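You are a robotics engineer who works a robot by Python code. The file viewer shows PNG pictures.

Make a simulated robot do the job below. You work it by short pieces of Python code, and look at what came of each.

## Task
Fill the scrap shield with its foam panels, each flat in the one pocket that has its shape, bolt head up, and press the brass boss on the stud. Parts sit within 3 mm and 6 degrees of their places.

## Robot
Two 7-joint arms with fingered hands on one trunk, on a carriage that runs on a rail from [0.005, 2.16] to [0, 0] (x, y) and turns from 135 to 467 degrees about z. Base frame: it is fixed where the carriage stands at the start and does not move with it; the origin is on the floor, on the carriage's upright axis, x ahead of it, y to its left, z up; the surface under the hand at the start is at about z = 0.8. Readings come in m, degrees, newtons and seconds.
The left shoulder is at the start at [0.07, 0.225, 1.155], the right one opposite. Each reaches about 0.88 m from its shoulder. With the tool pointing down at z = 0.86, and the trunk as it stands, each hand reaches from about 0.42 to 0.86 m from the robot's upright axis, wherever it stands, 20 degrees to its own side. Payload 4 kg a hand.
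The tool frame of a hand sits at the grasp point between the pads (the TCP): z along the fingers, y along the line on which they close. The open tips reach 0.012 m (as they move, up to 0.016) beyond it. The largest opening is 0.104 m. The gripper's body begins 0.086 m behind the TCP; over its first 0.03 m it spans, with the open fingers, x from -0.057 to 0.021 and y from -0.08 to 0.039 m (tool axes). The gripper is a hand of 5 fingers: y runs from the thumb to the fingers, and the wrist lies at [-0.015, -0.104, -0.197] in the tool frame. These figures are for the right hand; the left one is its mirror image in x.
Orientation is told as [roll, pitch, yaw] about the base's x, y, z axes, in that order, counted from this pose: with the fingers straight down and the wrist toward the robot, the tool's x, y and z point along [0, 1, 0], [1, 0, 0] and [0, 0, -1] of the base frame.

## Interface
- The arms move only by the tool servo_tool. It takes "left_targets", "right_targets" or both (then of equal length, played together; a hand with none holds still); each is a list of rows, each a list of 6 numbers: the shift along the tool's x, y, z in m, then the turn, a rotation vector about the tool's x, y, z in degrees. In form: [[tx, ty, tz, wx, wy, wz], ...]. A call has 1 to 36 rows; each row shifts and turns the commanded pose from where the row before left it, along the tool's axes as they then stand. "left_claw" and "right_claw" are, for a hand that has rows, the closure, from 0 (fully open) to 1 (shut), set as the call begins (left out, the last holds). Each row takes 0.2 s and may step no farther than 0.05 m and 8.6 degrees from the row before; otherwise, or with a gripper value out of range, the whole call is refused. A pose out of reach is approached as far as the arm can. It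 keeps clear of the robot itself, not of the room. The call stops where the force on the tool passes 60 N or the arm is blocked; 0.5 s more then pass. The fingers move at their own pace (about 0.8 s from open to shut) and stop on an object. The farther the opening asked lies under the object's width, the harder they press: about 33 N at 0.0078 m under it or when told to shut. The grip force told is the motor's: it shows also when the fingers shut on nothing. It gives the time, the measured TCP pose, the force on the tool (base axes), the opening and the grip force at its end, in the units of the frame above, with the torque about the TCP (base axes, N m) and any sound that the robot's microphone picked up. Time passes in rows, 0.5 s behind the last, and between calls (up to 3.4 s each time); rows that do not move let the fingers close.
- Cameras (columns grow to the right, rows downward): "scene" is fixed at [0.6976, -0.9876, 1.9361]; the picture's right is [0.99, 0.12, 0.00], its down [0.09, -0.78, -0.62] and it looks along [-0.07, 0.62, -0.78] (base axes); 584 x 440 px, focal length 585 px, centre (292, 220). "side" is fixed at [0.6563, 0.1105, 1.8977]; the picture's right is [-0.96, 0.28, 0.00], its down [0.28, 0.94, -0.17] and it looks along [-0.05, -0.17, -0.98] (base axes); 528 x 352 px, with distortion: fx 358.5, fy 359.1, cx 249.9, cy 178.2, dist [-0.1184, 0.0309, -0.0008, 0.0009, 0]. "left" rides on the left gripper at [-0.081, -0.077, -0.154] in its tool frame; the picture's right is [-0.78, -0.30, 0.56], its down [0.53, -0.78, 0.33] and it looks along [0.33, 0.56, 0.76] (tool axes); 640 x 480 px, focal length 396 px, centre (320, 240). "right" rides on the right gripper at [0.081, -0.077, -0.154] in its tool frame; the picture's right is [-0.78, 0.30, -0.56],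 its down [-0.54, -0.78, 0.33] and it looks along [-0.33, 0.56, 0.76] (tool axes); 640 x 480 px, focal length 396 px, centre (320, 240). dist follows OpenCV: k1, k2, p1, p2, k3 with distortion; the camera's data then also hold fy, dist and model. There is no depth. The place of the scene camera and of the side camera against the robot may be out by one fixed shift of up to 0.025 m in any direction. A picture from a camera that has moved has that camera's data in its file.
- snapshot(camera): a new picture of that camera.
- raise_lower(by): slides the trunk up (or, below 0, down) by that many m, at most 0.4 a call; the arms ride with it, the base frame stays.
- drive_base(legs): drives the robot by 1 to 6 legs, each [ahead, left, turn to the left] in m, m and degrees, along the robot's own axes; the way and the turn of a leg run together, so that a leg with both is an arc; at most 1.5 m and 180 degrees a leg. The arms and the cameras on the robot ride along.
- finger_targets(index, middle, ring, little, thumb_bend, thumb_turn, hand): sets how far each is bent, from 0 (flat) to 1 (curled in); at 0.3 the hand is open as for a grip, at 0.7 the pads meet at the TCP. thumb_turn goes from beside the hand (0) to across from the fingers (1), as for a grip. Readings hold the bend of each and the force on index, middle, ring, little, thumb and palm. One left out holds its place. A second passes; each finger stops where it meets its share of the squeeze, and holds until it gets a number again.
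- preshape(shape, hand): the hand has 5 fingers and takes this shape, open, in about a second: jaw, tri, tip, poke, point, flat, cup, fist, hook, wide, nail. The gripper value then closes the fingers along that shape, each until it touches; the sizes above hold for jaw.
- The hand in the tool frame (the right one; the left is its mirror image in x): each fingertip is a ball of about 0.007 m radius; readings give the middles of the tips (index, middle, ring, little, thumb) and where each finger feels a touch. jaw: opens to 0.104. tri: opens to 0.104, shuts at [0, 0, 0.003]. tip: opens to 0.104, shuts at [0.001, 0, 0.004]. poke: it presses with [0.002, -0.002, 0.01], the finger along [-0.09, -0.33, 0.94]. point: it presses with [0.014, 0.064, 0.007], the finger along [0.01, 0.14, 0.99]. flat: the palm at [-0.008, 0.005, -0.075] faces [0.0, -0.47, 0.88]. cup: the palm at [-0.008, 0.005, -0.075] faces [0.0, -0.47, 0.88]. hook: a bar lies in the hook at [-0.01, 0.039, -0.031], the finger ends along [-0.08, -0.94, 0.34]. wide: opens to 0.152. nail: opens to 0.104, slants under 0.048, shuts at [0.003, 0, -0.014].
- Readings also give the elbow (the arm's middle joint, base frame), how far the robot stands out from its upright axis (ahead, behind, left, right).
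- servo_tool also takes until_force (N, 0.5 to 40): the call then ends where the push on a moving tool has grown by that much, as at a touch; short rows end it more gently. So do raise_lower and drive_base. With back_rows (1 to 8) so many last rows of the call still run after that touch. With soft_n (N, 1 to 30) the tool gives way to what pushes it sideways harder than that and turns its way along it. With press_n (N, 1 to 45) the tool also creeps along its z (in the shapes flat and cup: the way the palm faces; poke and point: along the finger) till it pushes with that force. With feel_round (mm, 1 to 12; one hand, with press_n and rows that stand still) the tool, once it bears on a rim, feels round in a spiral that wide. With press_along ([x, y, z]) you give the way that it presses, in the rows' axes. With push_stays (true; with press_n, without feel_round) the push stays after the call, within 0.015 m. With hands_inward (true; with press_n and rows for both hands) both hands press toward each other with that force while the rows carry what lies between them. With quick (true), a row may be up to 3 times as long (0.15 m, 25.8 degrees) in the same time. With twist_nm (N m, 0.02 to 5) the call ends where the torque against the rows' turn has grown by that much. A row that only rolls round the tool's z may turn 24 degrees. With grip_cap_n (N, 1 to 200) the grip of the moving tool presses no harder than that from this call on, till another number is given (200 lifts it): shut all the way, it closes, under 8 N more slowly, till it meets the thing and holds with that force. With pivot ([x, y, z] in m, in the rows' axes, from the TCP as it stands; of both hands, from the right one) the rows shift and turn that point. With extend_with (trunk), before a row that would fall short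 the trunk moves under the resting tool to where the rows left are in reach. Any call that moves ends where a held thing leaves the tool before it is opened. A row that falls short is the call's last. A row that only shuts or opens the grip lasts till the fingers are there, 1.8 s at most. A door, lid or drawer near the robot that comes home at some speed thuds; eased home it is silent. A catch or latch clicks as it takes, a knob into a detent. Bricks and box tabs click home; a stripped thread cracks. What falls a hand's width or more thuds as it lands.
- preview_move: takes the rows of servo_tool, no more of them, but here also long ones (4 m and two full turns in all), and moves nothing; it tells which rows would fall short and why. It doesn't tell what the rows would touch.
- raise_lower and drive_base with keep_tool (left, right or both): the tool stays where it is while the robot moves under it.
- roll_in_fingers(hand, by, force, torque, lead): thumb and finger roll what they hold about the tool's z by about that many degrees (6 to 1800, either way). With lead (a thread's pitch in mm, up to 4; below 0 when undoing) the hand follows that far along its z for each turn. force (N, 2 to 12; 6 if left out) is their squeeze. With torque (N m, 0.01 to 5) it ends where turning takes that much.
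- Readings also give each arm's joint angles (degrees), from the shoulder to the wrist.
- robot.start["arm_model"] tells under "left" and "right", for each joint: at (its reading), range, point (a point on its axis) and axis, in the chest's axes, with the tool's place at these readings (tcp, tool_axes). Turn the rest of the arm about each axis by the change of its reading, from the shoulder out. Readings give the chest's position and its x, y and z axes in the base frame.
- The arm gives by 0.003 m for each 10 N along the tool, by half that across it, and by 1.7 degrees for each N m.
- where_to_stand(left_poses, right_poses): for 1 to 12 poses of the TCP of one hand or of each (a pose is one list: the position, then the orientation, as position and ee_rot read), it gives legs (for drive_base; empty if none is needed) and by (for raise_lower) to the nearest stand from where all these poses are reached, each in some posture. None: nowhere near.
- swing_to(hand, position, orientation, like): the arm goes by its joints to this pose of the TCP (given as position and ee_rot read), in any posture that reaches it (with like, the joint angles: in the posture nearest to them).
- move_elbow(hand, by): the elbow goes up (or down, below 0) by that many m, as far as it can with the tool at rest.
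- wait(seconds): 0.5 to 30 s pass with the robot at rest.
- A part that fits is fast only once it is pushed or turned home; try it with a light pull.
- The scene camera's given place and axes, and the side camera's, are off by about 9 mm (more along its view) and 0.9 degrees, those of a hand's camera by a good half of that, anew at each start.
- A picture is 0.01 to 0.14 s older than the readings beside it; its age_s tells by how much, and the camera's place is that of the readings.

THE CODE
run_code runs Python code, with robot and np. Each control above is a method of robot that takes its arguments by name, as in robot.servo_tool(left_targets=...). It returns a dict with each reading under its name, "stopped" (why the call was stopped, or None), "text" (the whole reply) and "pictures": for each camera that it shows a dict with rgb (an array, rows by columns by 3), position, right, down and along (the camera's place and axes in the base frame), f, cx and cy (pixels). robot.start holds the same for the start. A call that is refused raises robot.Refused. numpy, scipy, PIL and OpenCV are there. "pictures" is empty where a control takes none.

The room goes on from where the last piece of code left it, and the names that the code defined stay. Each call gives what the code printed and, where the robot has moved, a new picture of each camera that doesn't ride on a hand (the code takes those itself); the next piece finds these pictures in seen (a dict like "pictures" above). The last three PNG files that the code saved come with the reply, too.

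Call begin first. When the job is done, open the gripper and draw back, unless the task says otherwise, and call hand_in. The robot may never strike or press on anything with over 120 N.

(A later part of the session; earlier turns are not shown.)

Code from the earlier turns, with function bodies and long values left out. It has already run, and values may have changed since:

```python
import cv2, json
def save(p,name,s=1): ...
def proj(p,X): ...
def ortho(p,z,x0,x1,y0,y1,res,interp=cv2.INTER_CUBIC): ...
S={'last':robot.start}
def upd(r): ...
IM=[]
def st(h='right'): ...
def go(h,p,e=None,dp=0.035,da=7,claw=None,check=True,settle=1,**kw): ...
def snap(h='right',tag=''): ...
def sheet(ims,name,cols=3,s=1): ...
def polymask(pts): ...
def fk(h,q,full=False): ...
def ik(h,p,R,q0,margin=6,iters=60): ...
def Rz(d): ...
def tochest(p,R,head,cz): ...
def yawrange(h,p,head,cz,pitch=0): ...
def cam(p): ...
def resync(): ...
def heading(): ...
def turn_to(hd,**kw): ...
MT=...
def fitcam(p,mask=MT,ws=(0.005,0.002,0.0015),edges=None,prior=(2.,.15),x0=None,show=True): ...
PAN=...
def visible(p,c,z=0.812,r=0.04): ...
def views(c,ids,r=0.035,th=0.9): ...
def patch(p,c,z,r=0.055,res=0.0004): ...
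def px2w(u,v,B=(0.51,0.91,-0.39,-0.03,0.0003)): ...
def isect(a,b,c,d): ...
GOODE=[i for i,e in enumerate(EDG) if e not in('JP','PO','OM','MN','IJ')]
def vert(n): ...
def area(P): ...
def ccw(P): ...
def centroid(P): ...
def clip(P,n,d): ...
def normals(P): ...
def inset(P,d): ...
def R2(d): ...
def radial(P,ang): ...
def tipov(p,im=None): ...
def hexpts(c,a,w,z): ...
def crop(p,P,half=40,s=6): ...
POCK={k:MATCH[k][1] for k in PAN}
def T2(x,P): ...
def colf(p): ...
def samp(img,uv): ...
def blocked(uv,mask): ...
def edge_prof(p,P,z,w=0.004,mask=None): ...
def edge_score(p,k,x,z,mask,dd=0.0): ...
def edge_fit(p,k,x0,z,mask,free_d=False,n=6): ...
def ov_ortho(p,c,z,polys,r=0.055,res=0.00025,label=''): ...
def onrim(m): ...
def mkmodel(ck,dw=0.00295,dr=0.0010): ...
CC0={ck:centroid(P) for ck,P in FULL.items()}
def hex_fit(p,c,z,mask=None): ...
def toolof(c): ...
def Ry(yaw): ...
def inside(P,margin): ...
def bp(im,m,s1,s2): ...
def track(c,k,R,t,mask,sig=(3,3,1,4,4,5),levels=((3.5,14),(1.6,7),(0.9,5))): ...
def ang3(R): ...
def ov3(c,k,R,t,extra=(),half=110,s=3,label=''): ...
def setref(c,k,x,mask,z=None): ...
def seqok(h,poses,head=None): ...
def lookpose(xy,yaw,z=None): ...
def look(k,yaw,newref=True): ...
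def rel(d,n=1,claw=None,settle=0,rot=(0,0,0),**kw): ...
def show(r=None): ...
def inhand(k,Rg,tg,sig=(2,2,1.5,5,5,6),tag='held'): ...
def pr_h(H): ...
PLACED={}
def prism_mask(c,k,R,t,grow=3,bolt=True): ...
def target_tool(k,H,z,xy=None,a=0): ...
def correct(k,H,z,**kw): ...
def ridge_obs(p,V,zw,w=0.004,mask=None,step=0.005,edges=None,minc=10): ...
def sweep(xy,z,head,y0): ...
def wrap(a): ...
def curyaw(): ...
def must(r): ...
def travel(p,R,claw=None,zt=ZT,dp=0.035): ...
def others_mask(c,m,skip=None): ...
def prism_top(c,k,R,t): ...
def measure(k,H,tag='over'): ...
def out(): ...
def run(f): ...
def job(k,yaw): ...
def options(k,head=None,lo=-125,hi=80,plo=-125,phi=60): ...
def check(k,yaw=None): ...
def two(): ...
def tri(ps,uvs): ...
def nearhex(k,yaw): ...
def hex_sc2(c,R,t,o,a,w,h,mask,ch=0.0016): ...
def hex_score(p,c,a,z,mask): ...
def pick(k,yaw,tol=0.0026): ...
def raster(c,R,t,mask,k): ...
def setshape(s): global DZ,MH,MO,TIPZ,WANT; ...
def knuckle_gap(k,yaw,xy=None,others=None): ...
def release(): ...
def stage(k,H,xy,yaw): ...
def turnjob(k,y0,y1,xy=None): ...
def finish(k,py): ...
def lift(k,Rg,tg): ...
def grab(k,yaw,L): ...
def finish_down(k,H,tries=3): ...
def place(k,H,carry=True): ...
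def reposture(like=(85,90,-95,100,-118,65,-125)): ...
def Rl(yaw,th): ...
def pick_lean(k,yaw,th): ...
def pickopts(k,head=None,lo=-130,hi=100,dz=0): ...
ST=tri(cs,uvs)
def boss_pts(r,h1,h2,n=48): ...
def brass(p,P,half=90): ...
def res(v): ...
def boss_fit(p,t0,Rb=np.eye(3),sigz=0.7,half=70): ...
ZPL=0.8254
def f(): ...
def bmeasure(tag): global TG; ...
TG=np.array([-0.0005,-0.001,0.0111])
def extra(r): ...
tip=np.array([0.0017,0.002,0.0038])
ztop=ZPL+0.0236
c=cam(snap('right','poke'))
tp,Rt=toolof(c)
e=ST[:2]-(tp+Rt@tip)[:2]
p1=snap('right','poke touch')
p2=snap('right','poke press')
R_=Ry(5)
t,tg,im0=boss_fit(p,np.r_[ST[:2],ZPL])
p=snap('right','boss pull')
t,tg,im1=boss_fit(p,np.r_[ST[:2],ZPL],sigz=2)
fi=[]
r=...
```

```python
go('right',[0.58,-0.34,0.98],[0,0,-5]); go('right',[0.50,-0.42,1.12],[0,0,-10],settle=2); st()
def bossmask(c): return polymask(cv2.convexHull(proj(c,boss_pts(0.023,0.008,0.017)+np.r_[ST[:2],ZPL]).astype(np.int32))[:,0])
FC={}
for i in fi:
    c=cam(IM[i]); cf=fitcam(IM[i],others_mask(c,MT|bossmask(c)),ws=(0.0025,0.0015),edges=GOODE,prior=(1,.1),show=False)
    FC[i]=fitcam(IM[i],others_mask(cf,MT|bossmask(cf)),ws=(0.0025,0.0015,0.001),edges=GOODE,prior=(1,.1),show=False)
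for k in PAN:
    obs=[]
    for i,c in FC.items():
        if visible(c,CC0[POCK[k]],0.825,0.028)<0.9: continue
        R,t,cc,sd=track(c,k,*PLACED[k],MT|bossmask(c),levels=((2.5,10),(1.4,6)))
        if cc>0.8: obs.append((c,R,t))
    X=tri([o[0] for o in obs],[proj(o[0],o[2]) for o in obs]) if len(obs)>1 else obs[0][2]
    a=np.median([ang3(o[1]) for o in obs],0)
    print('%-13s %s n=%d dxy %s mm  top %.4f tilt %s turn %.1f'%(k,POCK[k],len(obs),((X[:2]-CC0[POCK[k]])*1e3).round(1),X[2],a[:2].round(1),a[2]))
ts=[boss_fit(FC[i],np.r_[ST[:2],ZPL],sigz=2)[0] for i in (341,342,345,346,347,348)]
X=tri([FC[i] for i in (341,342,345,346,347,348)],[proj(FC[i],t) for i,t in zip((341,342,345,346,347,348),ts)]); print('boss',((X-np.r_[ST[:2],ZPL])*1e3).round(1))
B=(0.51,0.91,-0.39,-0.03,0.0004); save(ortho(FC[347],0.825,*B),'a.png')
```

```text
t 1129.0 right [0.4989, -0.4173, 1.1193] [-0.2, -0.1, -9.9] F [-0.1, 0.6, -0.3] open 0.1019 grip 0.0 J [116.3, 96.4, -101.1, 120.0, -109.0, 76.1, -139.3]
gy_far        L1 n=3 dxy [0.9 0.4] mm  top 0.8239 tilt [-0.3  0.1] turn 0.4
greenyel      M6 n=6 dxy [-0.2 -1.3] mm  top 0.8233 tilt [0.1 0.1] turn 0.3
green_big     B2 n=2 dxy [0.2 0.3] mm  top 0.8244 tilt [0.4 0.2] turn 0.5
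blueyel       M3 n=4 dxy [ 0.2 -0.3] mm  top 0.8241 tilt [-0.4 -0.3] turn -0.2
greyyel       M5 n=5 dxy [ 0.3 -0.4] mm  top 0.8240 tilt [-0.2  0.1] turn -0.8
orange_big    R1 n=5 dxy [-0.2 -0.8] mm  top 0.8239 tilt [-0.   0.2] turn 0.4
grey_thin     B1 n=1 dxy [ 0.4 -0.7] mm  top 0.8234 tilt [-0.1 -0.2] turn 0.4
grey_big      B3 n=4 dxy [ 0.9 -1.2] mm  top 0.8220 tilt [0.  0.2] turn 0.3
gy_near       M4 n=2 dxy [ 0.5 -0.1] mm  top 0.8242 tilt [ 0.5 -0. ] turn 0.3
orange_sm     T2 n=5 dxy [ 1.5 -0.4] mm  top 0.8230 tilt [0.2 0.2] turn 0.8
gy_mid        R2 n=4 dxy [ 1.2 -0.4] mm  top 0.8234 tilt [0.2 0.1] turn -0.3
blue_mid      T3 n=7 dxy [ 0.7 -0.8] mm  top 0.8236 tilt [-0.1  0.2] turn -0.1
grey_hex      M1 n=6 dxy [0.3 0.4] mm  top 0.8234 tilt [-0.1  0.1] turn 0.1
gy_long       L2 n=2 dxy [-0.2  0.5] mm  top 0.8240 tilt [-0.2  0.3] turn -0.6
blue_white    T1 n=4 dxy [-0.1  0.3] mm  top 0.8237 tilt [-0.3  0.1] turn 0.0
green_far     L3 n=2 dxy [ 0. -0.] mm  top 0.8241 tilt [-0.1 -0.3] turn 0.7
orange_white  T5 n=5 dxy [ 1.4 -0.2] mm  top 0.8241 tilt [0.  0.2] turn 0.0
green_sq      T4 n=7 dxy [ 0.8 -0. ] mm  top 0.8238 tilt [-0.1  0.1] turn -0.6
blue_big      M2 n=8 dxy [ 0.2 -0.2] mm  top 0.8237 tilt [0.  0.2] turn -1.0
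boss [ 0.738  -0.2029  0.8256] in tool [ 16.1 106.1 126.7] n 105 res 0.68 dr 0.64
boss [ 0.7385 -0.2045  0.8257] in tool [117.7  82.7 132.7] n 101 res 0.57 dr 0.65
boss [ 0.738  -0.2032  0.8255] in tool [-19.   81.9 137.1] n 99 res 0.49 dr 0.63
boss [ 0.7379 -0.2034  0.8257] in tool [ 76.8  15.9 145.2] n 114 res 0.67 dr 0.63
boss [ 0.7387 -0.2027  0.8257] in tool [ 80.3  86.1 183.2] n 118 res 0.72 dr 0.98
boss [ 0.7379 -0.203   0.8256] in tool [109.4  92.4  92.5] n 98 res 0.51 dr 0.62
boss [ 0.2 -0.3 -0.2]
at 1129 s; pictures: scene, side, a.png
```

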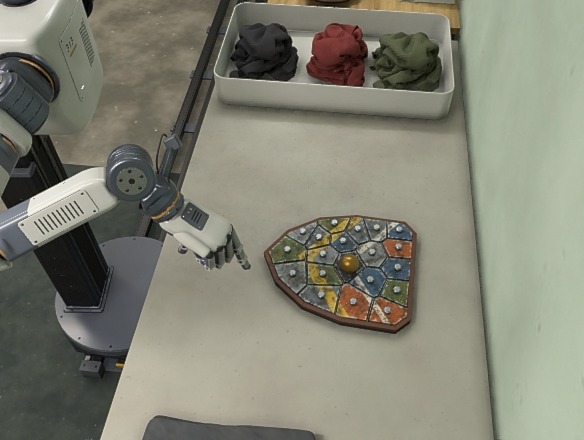

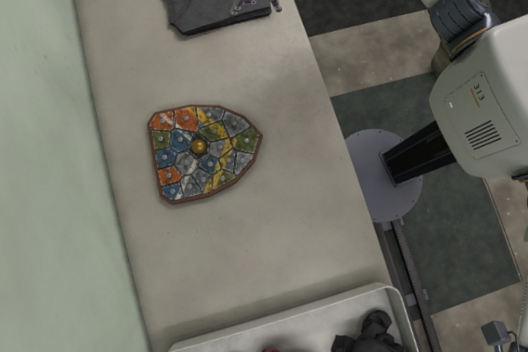

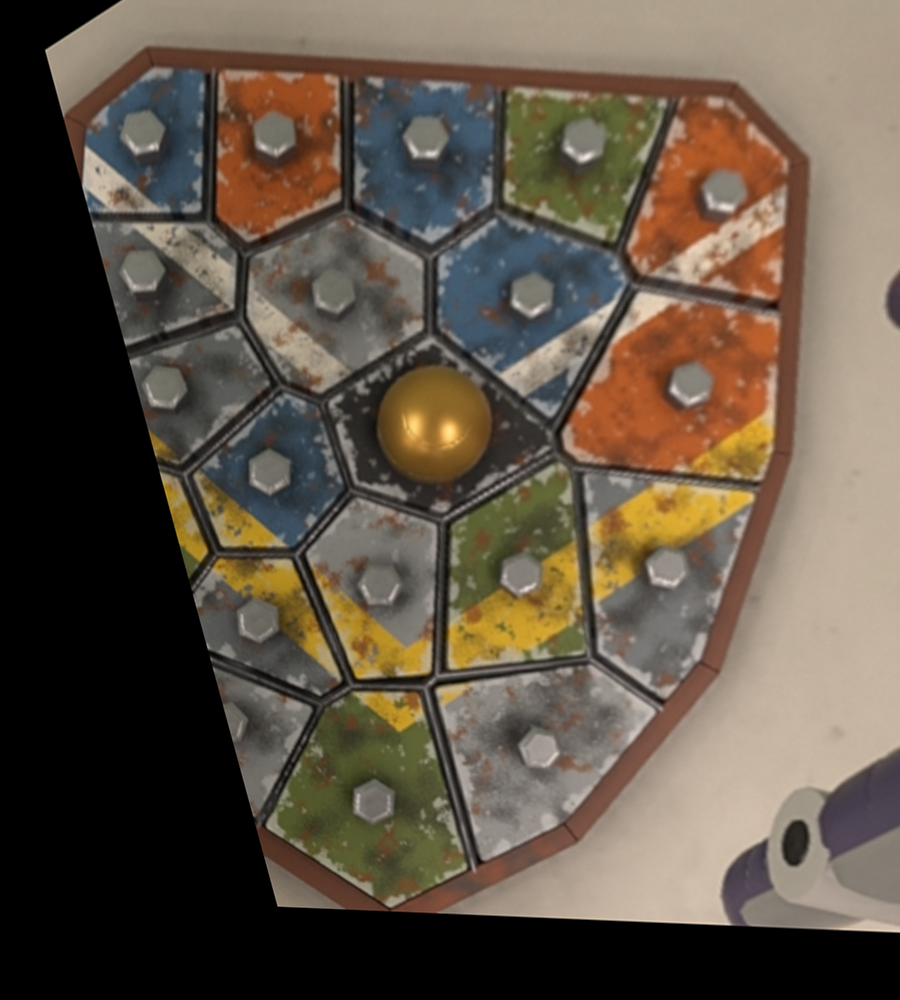

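Request:
hand_in()

```text
Handed in.
```

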